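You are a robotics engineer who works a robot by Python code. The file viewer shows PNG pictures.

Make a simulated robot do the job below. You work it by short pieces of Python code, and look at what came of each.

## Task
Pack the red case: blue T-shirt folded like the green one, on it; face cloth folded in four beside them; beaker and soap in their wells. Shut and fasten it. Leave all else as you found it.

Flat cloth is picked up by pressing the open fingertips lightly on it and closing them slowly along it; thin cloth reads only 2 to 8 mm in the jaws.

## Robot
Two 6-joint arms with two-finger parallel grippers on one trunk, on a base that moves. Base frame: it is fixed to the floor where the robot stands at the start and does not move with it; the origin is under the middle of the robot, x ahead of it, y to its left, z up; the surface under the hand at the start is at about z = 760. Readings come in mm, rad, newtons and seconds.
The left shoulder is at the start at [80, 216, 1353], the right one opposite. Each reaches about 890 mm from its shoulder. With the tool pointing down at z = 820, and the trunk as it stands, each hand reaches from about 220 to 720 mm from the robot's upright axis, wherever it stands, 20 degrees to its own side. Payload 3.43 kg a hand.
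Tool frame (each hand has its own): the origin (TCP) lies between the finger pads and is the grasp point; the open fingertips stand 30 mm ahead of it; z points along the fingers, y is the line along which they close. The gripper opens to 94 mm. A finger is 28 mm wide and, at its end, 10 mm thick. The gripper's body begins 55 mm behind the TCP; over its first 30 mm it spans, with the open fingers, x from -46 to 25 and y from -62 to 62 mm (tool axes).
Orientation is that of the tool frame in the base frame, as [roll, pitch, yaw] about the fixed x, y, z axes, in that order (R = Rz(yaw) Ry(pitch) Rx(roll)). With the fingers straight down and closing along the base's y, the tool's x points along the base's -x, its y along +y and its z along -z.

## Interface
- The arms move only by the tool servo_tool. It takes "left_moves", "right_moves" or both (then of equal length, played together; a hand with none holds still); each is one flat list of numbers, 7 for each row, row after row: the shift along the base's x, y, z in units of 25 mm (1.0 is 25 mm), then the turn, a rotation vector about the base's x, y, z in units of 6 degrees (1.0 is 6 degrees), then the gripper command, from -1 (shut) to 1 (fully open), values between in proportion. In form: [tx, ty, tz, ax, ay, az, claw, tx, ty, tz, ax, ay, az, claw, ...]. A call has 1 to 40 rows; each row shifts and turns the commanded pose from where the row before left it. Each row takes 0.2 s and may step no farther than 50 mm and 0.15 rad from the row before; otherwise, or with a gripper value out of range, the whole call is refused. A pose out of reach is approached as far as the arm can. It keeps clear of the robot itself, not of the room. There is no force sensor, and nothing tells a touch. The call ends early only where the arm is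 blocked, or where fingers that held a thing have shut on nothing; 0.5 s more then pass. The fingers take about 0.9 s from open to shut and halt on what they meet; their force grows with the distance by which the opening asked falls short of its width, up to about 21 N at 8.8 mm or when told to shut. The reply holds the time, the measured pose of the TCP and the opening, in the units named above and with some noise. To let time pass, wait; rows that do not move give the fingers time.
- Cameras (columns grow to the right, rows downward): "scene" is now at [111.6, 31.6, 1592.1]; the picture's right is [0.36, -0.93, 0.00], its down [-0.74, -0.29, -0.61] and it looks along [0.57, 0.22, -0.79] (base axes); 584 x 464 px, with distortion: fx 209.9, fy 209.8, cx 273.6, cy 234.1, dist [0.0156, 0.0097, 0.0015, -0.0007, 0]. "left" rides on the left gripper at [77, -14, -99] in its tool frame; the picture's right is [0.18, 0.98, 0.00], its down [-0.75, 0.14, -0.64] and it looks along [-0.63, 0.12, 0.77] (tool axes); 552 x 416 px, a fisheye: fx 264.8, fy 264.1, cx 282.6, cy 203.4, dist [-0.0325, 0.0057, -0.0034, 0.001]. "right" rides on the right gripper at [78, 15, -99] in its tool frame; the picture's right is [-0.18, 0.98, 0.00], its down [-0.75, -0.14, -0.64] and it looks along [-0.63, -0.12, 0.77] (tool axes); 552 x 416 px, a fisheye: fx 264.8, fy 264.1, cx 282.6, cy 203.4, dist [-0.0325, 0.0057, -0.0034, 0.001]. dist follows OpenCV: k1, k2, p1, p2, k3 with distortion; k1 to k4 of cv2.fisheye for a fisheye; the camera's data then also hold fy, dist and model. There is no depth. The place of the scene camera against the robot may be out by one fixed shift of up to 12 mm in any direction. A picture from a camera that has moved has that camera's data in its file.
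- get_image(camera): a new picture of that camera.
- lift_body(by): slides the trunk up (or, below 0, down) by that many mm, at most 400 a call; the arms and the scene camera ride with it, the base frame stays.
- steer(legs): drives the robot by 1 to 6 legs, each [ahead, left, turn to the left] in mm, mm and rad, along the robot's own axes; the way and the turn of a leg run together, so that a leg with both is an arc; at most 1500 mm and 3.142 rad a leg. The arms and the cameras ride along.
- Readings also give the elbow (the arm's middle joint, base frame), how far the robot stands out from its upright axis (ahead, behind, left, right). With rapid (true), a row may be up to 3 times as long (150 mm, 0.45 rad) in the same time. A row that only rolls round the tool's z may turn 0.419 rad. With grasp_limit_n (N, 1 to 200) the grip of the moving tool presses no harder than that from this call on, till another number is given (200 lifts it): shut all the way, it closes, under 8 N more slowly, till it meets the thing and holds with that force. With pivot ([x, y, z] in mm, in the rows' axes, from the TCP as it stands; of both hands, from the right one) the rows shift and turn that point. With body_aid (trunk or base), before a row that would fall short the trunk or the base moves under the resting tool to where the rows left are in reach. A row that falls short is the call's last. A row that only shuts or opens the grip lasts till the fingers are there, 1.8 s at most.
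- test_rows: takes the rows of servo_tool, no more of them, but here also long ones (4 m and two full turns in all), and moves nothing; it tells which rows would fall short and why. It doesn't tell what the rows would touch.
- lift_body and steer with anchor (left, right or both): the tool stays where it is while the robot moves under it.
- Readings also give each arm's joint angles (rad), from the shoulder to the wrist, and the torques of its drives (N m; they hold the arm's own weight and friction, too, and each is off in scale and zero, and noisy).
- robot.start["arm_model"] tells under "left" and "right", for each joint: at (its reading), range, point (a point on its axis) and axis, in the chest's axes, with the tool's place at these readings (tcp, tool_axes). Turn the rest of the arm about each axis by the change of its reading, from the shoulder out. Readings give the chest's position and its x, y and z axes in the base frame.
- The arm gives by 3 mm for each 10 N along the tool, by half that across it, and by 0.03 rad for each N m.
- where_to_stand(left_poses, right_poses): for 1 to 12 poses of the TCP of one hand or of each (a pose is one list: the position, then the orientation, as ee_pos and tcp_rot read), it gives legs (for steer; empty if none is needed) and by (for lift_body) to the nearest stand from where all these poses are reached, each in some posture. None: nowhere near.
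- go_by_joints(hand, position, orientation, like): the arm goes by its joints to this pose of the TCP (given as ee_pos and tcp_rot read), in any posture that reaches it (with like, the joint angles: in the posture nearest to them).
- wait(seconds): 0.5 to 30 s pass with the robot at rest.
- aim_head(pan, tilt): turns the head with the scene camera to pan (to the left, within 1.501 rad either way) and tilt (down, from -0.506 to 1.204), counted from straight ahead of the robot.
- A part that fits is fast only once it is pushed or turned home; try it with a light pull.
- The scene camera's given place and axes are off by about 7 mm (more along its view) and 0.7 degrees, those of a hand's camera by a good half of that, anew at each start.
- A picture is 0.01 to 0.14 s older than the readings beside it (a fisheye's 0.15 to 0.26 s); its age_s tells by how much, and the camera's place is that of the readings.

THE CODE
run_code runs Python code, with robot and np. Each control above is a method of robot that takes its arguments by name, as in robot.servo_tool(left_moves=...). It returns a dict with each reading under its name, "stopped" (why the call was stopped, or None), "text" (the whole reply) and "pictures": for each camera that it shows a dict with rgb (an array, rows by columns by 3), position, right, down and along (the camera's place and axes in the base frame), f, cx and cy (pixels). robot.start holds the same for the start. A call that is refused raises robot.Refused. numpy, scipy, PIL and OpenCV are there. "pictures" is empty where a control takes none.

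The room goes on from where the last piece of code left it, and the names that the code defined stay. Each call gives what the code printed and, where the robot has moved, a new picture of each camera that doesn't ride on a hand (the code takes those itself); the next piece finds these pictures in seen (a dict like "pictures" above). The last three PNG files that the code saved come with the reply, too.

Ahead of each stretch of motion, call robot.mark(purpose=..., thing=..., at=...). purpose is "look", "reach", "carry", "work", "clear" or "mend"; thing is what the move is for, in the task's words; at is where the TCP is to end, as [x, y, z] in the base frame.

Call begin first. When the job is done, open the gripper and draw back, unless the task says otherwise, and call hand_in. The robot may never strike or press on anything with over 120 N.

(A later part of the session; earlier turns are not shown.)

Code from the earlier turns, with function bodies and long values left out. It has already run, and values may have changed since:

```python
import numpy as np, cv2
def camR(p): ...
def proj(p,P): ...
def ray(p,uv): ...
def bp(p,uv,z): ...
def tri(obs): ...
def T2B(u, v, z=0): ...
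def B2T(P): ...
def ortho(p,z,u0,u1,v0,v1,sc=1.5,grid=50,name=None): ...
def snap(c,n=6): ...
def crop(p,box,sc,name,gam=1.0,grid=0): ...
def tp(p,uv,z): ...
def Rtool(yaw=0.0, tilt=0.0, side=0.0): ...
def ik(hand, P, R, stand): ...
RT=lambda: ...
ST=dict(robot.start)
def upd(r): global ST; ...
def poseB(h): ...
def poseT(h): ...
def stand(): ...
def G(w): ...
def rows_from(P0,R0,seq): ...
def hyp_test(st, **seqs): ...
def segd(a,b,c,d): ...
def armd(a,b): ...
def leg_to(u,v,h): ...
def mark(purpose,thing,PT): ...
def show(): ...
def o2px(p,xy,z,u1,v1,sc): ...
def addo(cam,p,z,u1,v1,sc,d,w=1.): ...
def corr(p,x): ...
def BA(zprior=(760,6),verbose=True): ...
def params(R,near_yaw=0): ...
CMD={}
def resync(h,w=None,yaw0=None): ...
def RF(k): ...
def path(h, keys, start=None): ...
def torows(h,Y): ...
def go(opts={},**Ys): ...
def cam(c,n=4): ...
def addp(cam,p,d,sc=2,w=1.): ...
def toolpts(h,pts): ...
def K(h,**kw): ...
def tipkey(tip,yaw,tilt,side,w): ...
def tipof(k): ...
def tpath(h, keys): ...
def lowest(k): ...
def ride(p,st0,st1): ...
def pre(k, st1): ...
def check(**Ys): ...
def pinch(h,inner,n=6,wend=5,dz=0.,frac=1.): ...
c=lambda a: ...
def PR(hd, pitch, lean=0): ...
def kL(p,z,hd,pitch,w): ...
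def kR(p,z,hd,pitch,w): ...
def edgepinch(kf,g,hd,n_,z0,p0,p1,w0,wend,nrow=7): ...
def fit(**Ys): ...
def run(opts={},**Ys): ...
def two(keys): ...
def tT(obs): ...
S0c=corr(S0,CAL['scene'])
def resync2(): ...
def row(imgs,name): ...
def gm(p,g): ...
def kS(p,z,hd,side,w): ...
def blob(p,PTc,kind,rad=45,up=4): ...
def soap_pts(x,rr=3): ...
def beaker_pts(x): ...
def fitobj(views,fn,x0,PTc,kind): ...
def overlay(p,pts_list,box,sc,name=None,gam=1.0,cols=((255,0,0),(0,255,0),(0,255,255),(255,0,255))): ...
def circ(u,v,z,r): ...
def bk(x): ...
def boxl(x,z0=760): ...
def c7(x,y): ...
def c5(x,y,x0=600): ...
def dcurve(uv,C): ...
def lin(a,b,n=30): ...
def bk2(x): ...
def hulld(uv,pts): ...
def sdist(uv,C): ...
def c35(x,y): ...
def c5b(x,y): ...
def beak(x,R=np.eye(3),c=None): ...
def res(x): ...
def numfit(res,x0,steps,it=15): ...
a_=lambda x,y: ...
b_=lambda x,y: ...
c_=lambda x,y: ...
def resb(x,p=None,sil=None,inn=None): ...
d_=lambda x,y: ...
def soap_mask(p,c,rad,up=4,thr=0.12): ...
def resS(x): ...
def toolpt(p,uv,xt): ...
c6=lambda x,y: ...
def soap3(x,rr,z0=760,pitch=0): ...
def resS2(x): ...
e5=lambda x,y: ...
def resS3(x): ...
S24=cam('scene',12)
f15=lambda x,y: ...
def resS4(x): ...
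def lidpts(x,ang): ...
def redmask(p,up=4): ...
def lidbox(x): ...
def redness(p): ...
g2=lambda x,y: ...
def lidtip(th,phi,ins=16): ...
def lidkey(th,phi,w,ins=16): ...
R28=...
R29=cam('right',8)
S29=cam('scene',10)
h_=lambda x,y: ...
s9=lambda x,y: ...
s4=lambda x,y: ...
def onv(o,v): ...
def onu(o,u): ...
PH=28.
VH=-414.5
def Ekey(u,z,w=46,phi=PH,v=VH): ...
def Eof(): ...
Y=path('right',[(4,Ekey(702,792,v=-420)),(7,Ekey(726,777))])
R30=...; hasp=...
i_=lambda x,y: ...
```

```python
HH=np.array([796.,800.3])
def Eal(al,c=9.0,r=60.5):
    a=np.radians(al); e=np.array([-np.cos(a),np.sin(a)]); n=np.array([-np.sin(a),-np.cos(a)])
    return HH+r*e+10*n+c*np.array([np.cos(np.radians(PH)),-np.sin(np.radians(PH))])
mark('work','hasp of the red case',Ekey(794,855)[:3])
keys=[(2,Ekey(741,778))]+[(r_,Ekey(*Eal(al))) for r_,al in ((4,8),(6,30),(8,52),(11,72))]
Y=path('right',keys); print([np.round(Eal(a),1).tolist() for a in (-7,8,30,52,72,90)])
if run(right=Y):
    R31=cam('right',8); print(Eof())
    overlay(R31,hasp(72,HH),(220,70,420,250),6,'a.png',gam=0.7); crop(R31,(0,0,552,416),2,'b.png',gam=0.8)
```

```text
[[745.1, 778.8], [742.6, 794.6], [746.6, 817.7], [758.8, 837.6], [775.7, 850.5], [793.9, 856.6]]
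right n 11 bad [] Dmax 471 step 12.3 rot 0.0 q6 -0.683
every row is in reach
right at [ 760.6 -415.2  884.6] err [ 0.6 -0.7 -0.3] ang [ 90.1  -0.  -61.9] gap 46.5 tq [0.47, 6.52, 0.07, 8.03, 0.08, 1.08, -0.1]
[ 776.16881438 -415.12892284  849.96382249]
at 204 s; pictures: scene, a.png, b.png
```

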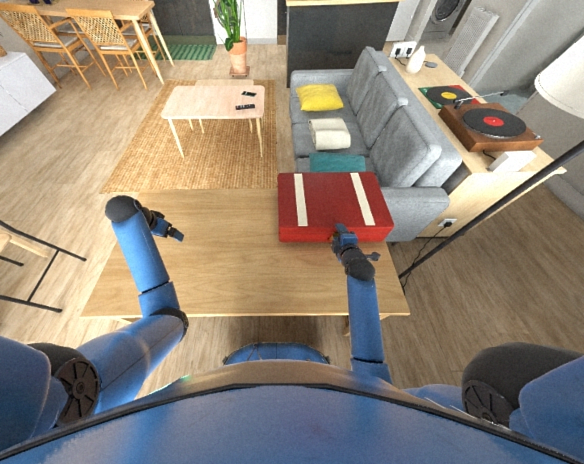

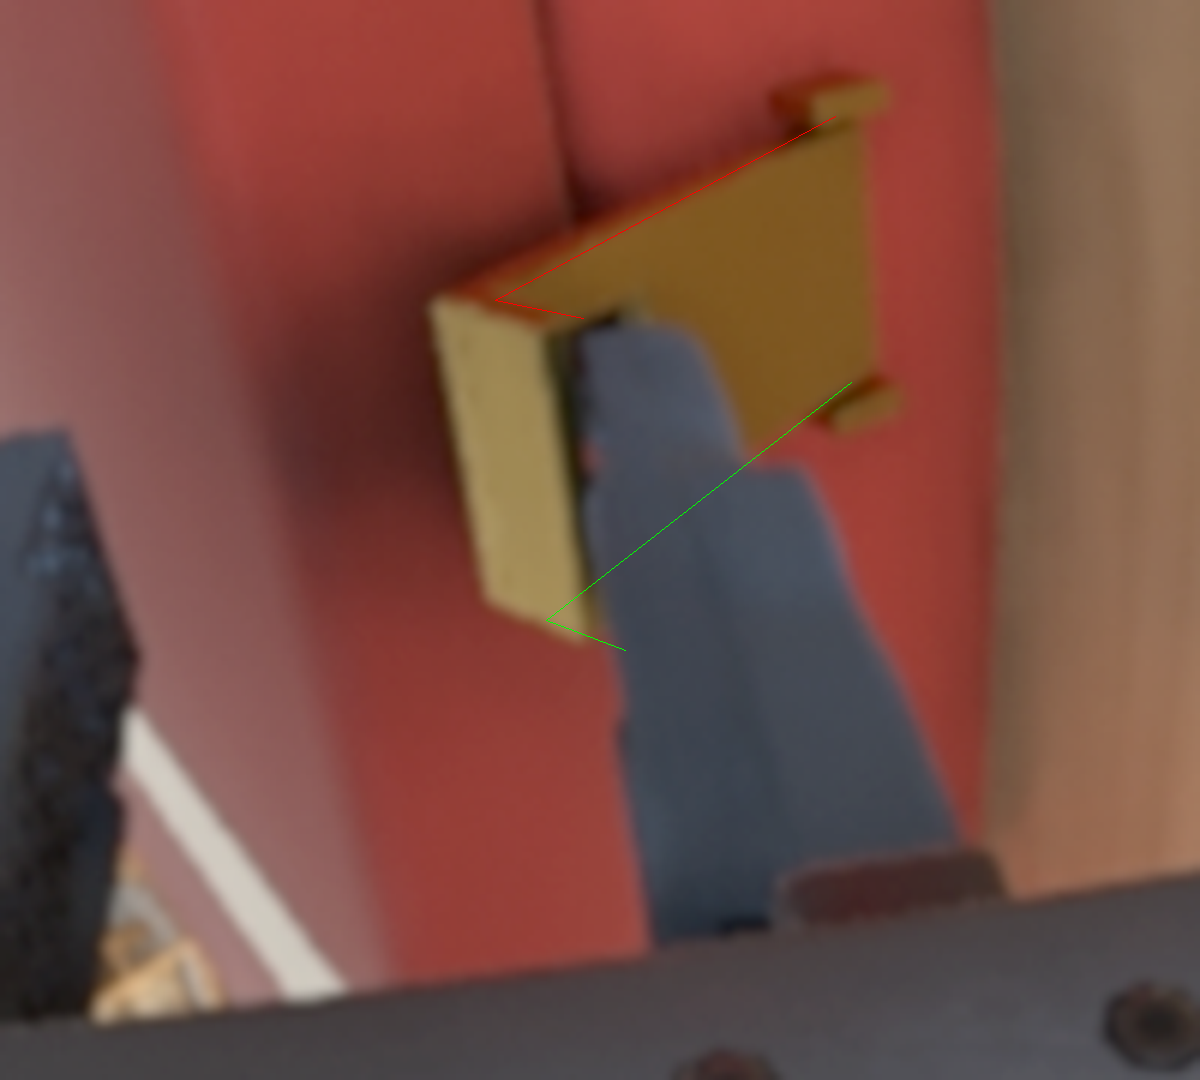

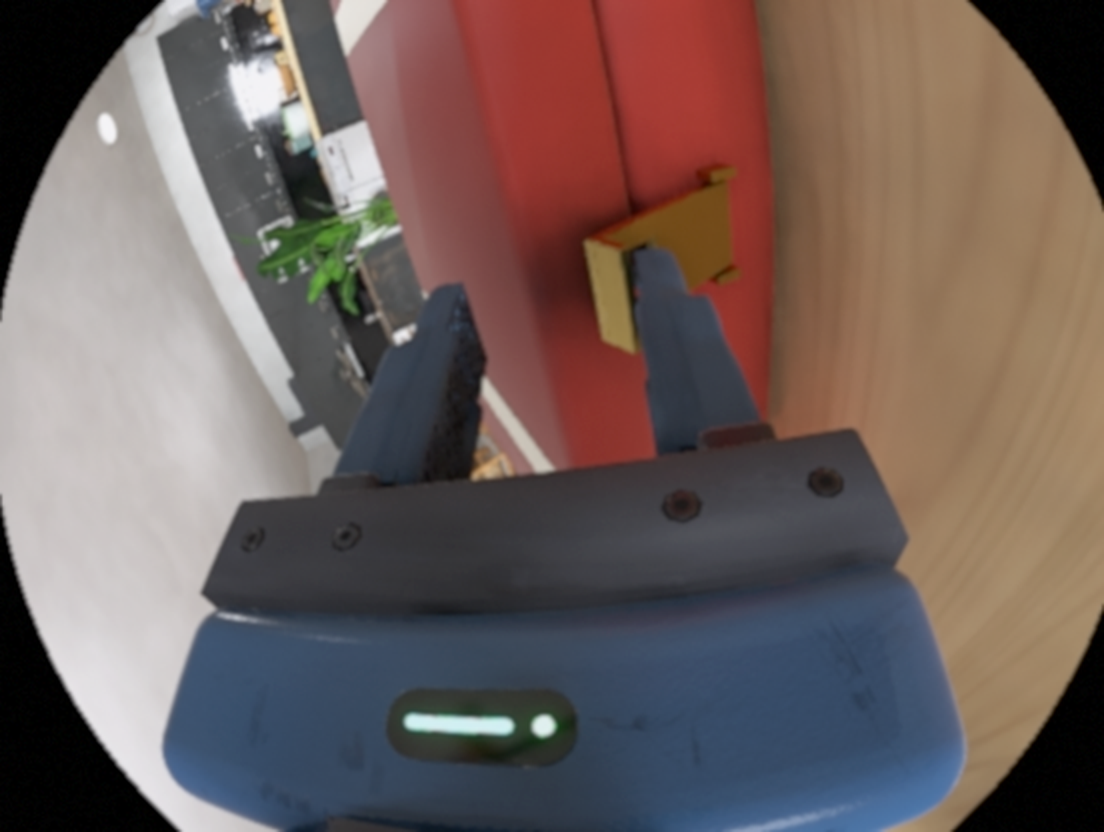

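```python
j_=lambda x,y:(R31,np.array([220+x/6-.5,70+y/6-.5]))
print('lug R',tT([h_(610,140),i_(333,203),j_(848,103)]),'lug L',tT([h_(700,565),i_(388,448),j_(862,408)]))
for v in (-430,-431.5): print([onv(j_(*q),v).tolist() for q in [(432,302),(541,333),(583,325),(862,122)]])
print([onv(j_(*q),-398).tolist() for q in [(485,598),(580,642),(875,378)]])
Y=path('right',[(2,Ekey(786,854)),(5,Ekey(796,855.5))])
if run(right=Y):
    R32=cam('right',8); print(Eof())
    overlay(R32,hasp(90,HH,63),(220,70,420,250),6,'a.png',gam=0.7)
```

```text
lug R (array([ 794.4, -434.3,  799.7]), [0.1, 0.4, 0.4]) lug L (array([ 792. , -395.1,  802.4]), [0.1, 0.4, 0.4])
[[785.9, -430.0, 860.3], [771.8, -430.0, 857.2], [770.4, -430.0, 853.7], [797.1, -430.0, 795.2]]
[[782.6, -431.5, 861.8], [768.8, -431.5, 858.9], [767.5, -431.5, 855.5], [793.5, -431.5, 798.5]]
[[783.6, -398.0, 861.5], [770.5, -398.0, 858.5], [793.4, -398.0, 798.7]]
right n 5 bad [] Dmax 440 step 5.9 rot 0.0 q6 -0.705
every row is in reach
right at [ 778.1 -414.9  887. ] err [-2.2 -0.4 -2.9] ang [ 90.1  -0.1 -61.3] gap 48.1 tq [0.69, 12.77, -0.41, 11.96, 0.13, 2.74, -0.19]
[ 792.89299354 -414.90612157  851.49365885]
at 205 s; pictures: scene, a.png
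```

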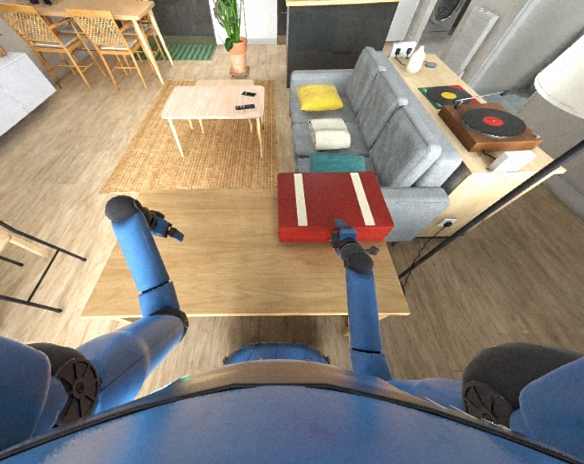

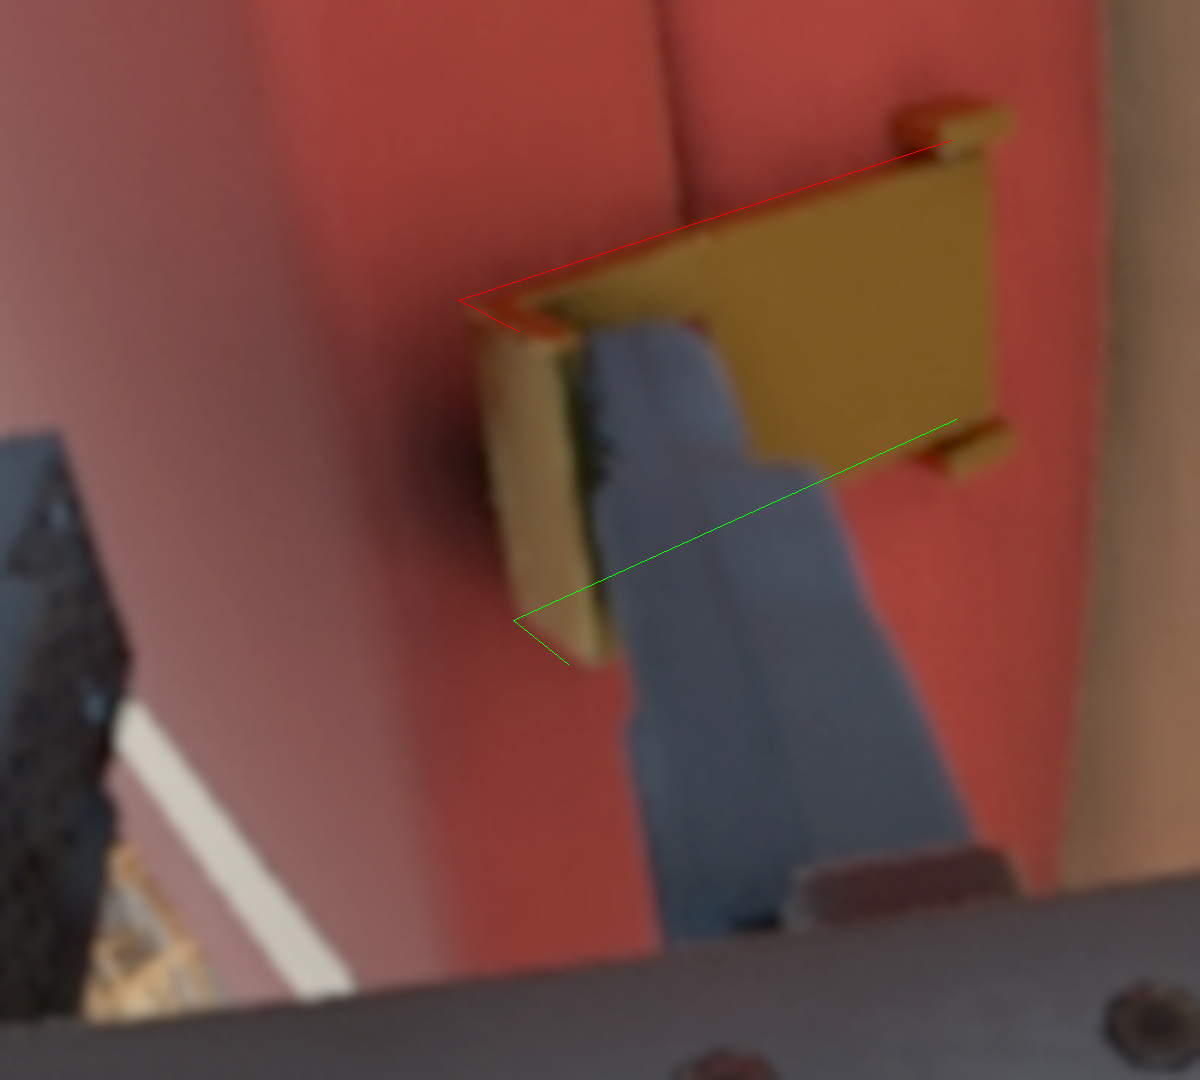

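```python
k_=lambda x,y:(R32,np.array([220+x/6-.5,70+y/6-.5]))
print('lugs',onv(k_(977,130),-434.3),onv(k_(977,450),-395.1),'before',onv(j_(848,103),-434.3),onv(j_(862,408),-395.1))
print('R',[onv(k_(*q),-430.8).tolist() for q in [(470,315),(558,346),(582,332),(525,303),(700,237),(990,152)]])
print('R before',[onv(j_(*q),-430.8).tolist() for q in [(432,302),(541,333),(862,122)]])
print('L',[onv(k_(*q),-398).tolist() for q in [(520,618),(590,666),(995,420)]])
print('seam',[onu(k_(*q),803).tolist() for q in [(658,20),(682,200)]],[onu(j_(*q),803).tolist() for q in [(540,20),(568,200)]])
print(ST['right_joint torques'])
```

```text
lugs [ 791.7 -434.3  800.7] [ 791.6 -395.1  801.4] before [ 793.3 -434.3  800.6] [ 792.7 -395.1  801.7]
R [[794.9, -430.8, 863.0], [783.2, -430.8, 861.4], [784.1, -430.8, 858.4], [793.3, -430.8, 858.1], [794.3, -430.8, 837.4], [792.8, -430.8, 797.4]]
R before [[784.1, -430.8, 861.1], [770.2, -430.8, 858.1], [795.2, -430.8, 797.0]]
L [[794.7, -398.0, 863.2], [783.3, -398.0, 862.6], [791.6, -398.0, 798.2]]
seam [[803.0, -450.7, 832.9], [803.0, -431.3, 832.7]] [[803.0, -449.6, 833.7], [803.0, -428.7, 833.7]]
[0.69, 12.77, -0.41, 11.96, 0.13, 2.74, -0.19]
at 205 s; pictures: none, as the robot has not moved
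```

```python
Y=path('right',[(2,Ekey(798,851.5))])
go(right=Y); R33=cam('right',8); print(Eof())
overlay(R33,hasp(90,HH,63),(220,70,420,250),6,'a.png',gam=0.7)
```

```text
right at [ 779.5 -414.9  885.8] err [-2.8 -0.4 -0.1] ang [ 90.1  -0.1 -61.5] gap 47.1 tq [0.53, 10.52, 0.13, 8.38, 0.05, 2.02, -0.08]
[ 794.66621646 -414.90837713  850.79241989]
at 206 s; pictures: scene, a.png
```

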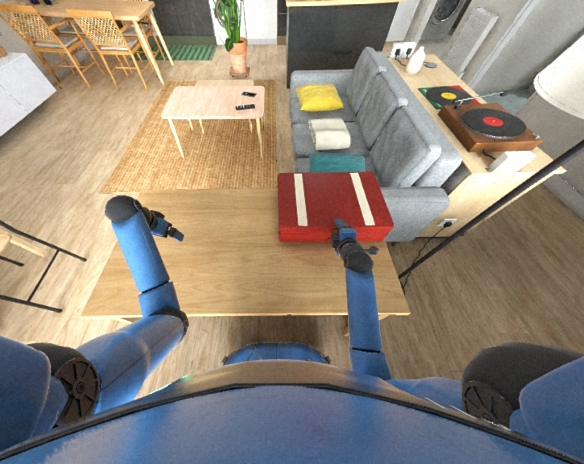

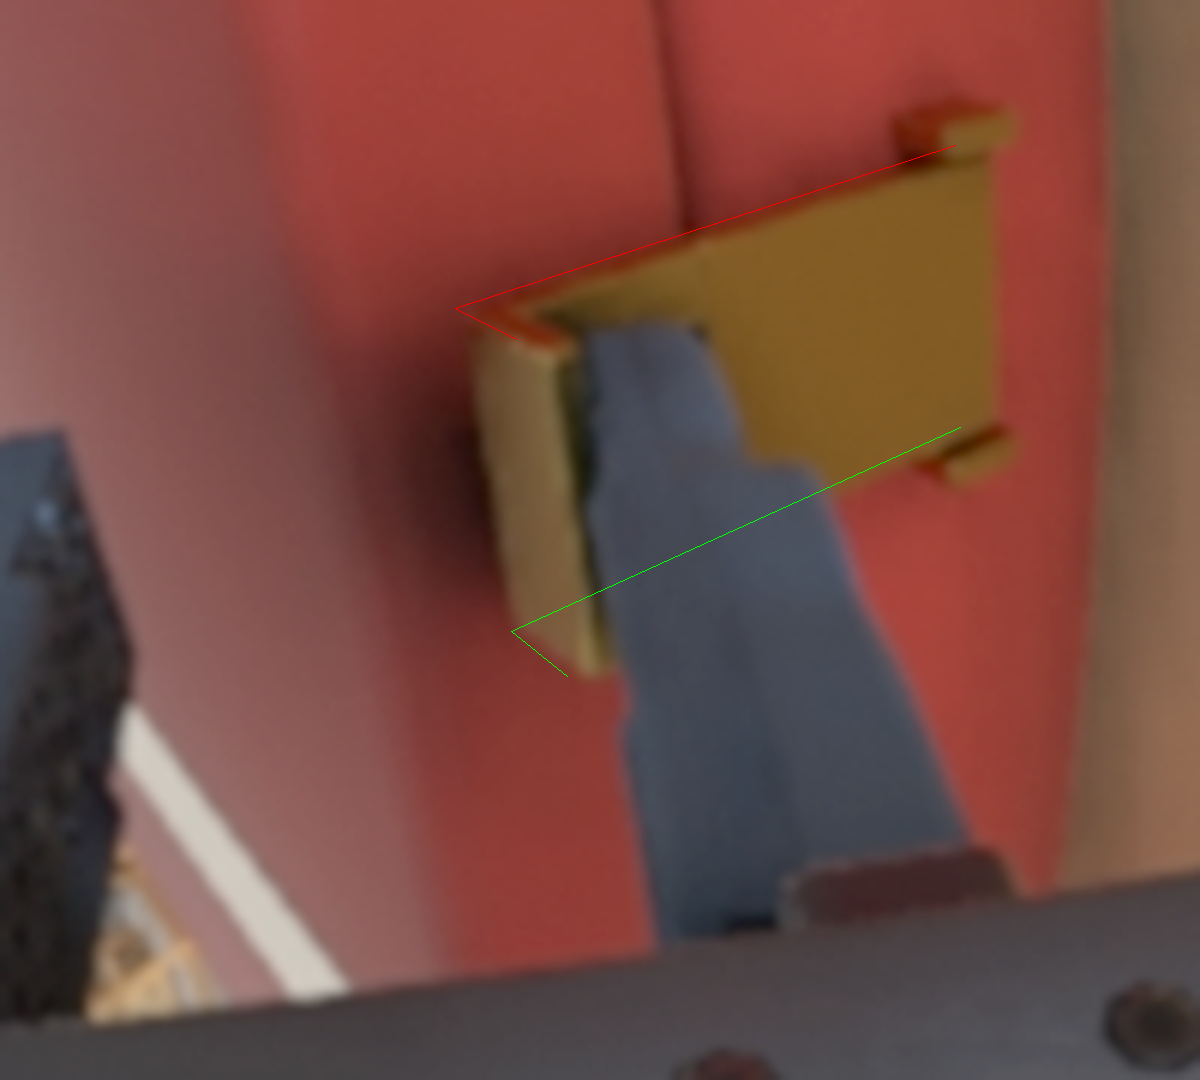

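```python
mark('clear','hasp of the red case',Ekey(762,846)[:3])
Y=path('right',[(4,Ekey(762,846))])
go(right=Y); R34=cam('right',10); print(Eof())
crop(R34,(230,80,360,210),9,'a.png',gam=0.7,grid=10); crop(R34,(0,0,552,416),2,'b.png',gam=0.8)
```

```text
right at [ 747.3 -414.5  879.6] err [ 1.   0.  -0.8] ang [ 90.1  -0.  -62. ] gap 46.5 tq [-0.42, 5.41, -0.3, 8.4, -0.06, 1.2, -0.2]
[ 762.84410063 -414.4521195   844.97936068]
at 207 s; pictures: scene, a.png, b.png
```

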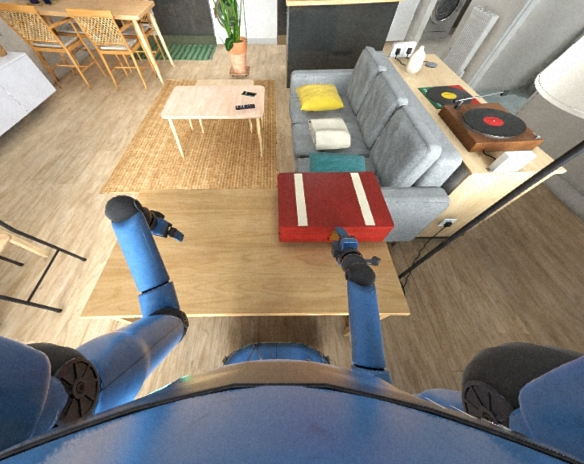

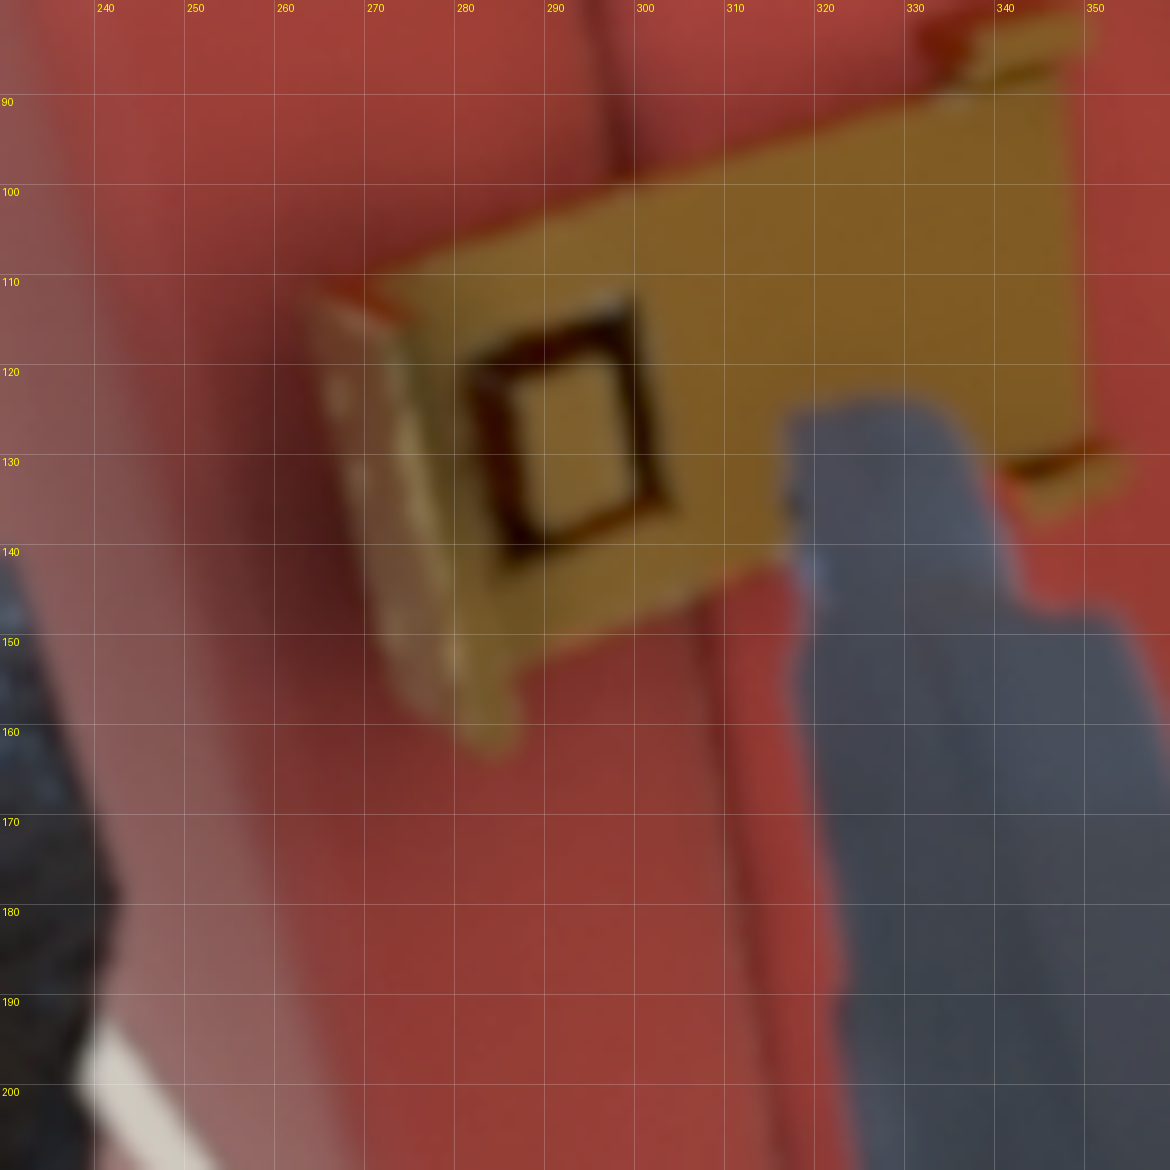

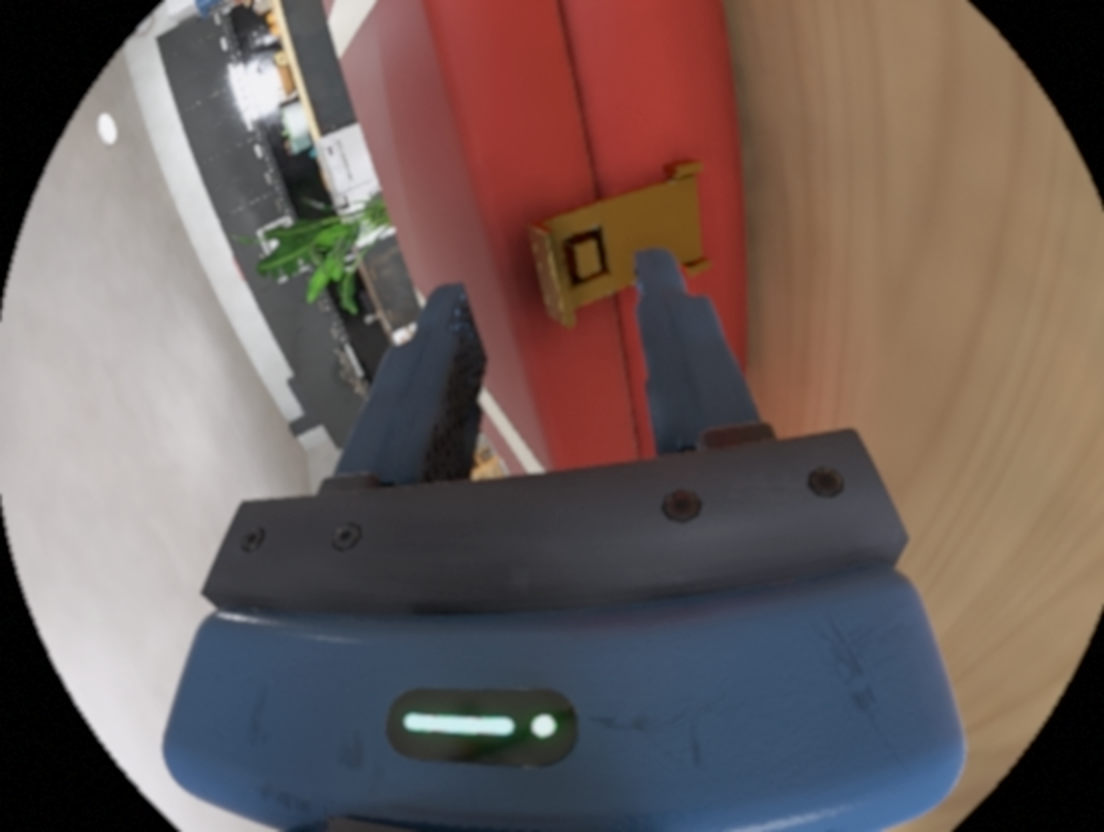

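```python
l_=lambda x,y:(R34,np.array([230+x/9-.5,80+y/9-.5])); m_=lambda x,y:(R33,np.array([220+x/6-.5,70+y/6-.5]))
# fit plate angle in the pressed and the free picture from outer-face points on both side edges
def fital(obsR,obsL):
    out=[]
    for vR,vL in ((-430.8,-398),):
        A=np.array([onv(o,vR) for o in obsR]); B=np.array([onv(o,vL) for o in obsL])
        out=[np.degrees(np.arctan2(A[0,2]-A[-1,2],-(A[0,0]-A[-1,0]))),np.degrees(np.arctan2(B[0,2]-B[-1,2],-(B[0,0]-B[-1,0]))),A.tolist(),B.tolist()]
    return out
print('free',fital([l_(372,282),l_(1062,68)],[l_(520,672),l_(1092,440)]))
print('pressed',fital([m_(525,312),m_(995,158)],[m_(840,492),m_(1000,425)]))
print('lip top outer, free/pressed',onv(l_(388,333),-430.8),onv(m_(556,354),-430.8),' inner',onv(l_(308,300),-430.8),onv(m_(468,322),-430.8))
print('stud face',tT([i_(80,450),l_(578,447),h_(180,535)]))
print('window corners on u=793.5',[onu(l_(*q),793.5).tolist() for q in [(462,365),(632,298),(675,510),(503,572)]])
print('stud corners on u=793.5',[onu(l_(*q),793.5).tolist() for q in [(512,385),(610,352),(643,500),(540,535)]])
print('seam',[onu((R34,g2(*q)),803).tolist() for q in [(560,5),(596,190),(617,305),(641,458)]])
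```

```text
free [np.float64(90.09331551930495), np.float64(89.69360837772933), [[793.2, -430.8, 857.9], [793.1, -430.8, 796.5]], [[791.2, -398.0, 854.0], [791.5, -398.0, 797.9]]]
pressed [np.float64(90.28364015575778), np.float64(92.299799421792), [[793.0, -430.8, 858.2], [792.7, -430.8, 797.6]], [[793.0, -398.0, 822.5], [792.0, -398.0, 797.6]]]
lip top outer, free/pressed [ 783.  -430.8  861.6] [ 783.4 -430.8  861.3]  inner [ 794.1 -430.8  862.4] [ 795.1 -430.8  862.8]
stud face (array([ 789.4, -415.4,  847. ]), [0.6, 0.5, 0.7])
window corners on u=793.5 [[793.5, -422.3, 852.5], [793.5, -422.8, 838.2], [793.5, -404.8, 837.6], [793.5, -405.3, 852.7]]
stud corners on u=793.5 [[793.5, -419.5, 849.0], [793.5, -419.3, 840.8], [793.5, -406.6, 840.2], [793.5, -407.0, 849.2]]
seam [[803.0, -498.7, 832.3], [803.0, -432.4, 832.5], [803.0, -385.5, 831.8], [803.0, -300.4, 830.7]]
at 207 s; pictures: none, as the robot has not moved
```

```python
k=tipkey((680,VH,925),90,0,-55,94)
mark('clear','red case',k[:3])
Y=path('right',[(6,k)])
if run(right=Y):
    R35=cam('right',8); S35=cam('scene',10)
    crop(R35,(0,0,552,416),2,'a.png',gam=0.8); crop(S35,(70,140,440,350),3.5,'b.png',gam=0.85)
    row([ortho(S0c,760,450,1200,-720,560,0.6,grid=0),ortho(S35,760,450,1200,-720,560,0.6,grid=0)],'c.png')
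show()
```

```text
right n 6 bad [] Dmax 413 step 24.5 rot 0.027 q6 -0.988
every row is in reach
right at [ 655.6 -414.8  941.9] err [ 0.1 -0.3 -0.3] ang [ 90.   -0.  -54.9] gap 94.1 tq [0.74, 1.76, 0.08, 7.84, -0.07, 0.83, -0.12]
t 208.7 stop None stand [ 2.31852e+02 -1.80131e+02  1.00000e-03  1.31800e+03]
left [752.8 212.8 918.6] z [ 0.281 -0.002 -0.96 ] y [0.241 0.968 0.069] gap 90.2 q [0.433, 0.272, 0.0, 1.855, 0.126, -1.866, -0.635] tq [-0.63, 13.11, -0.03, 7.47, 0.16, 0.14, -0.03]
right [ 655.6 -414.8  941.9] z [ 0.818 -0.    -0.575] y [-0.575  0.    -0.818] gap 94.1 q [0.108, -0.473, 0.0, 2.417, 0.105, -0.991, -1.691] tq [0.74, 1.76, 0.08, 7.84, -0.07, 0.83, -0.12]
at 209 s; pictures: scene, a.png, b.png, c.png
```

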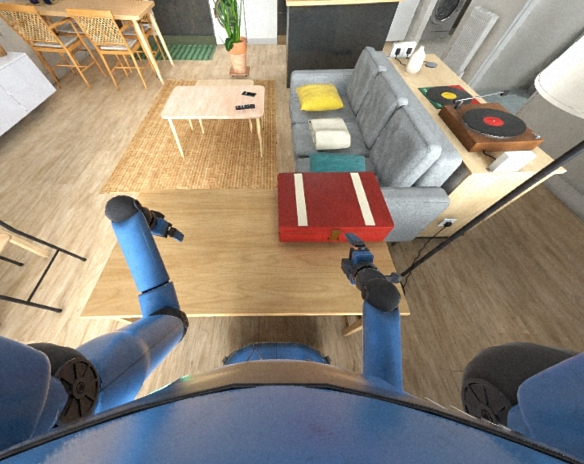

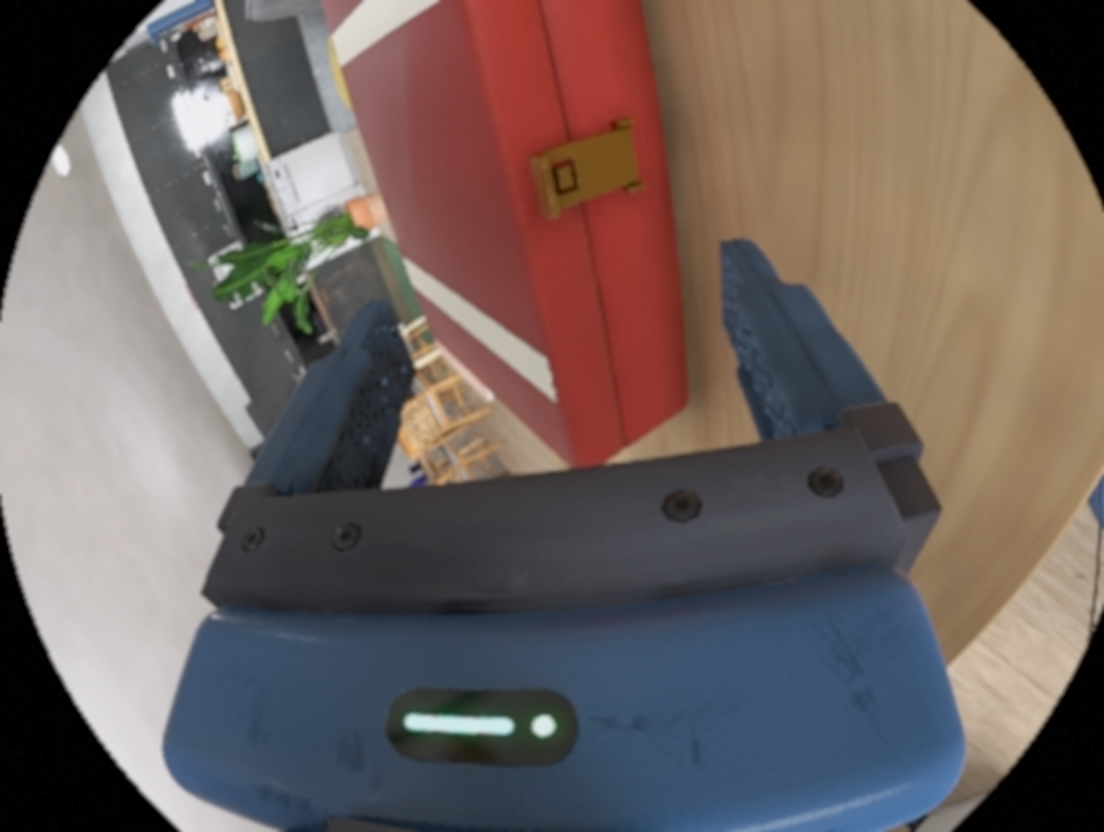

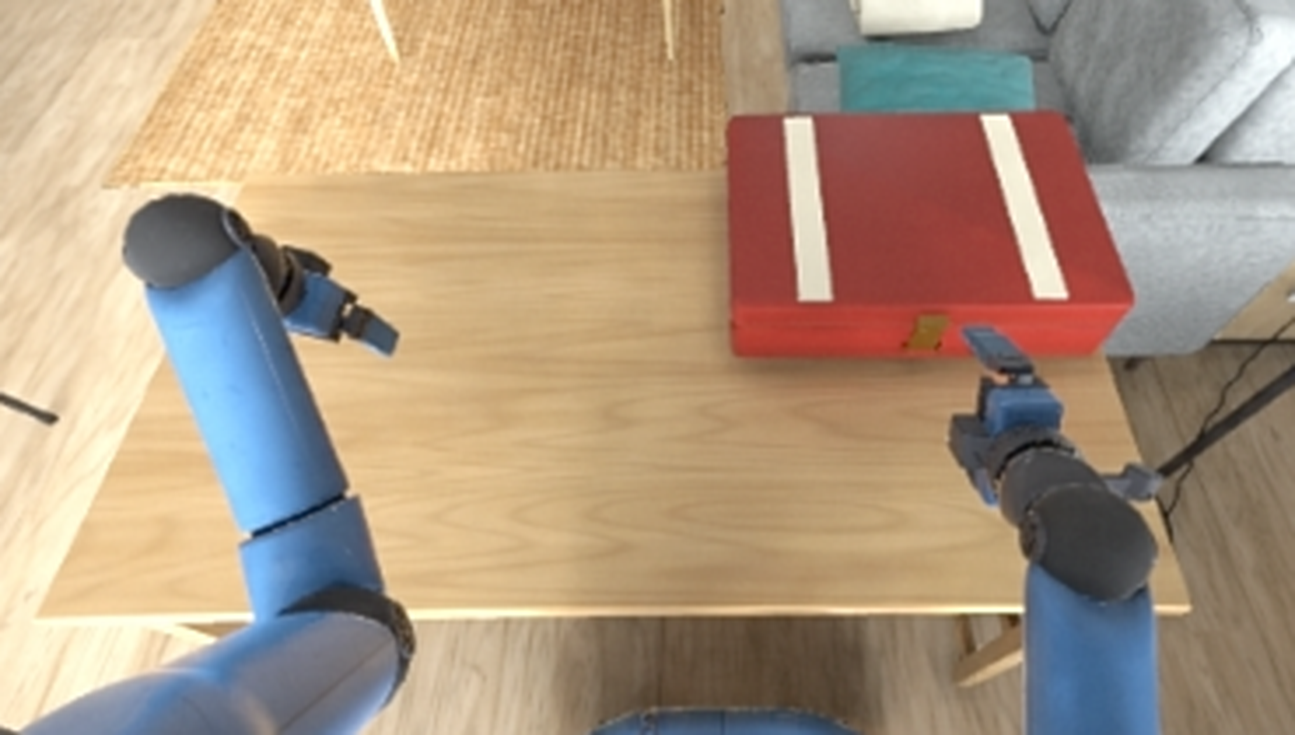

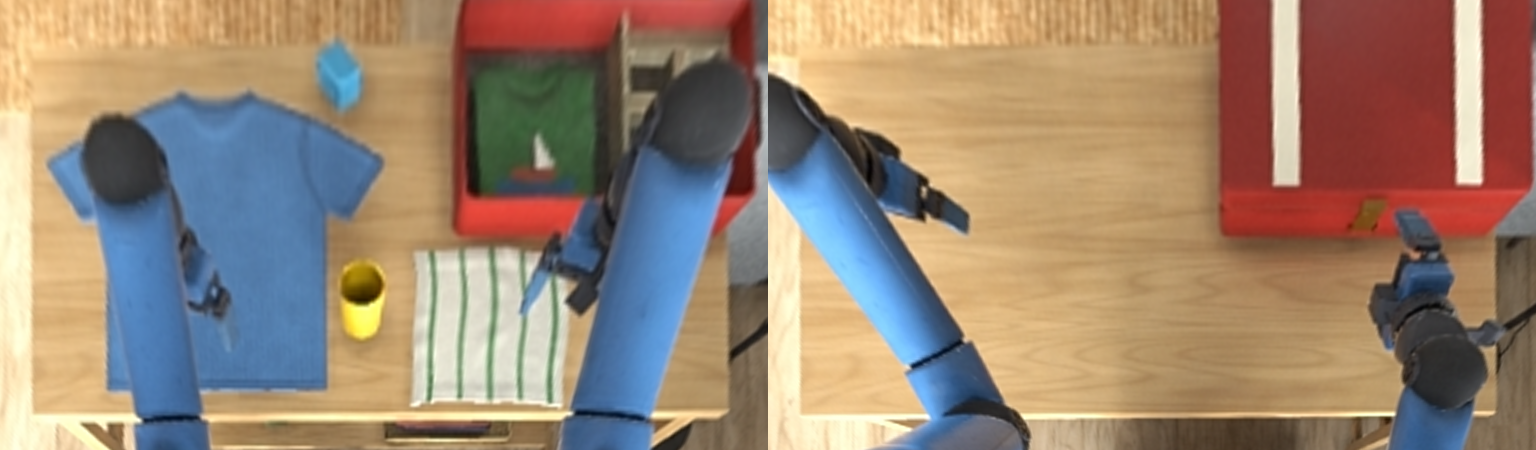

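Request:
hand_in()

```text
Handed in.
```

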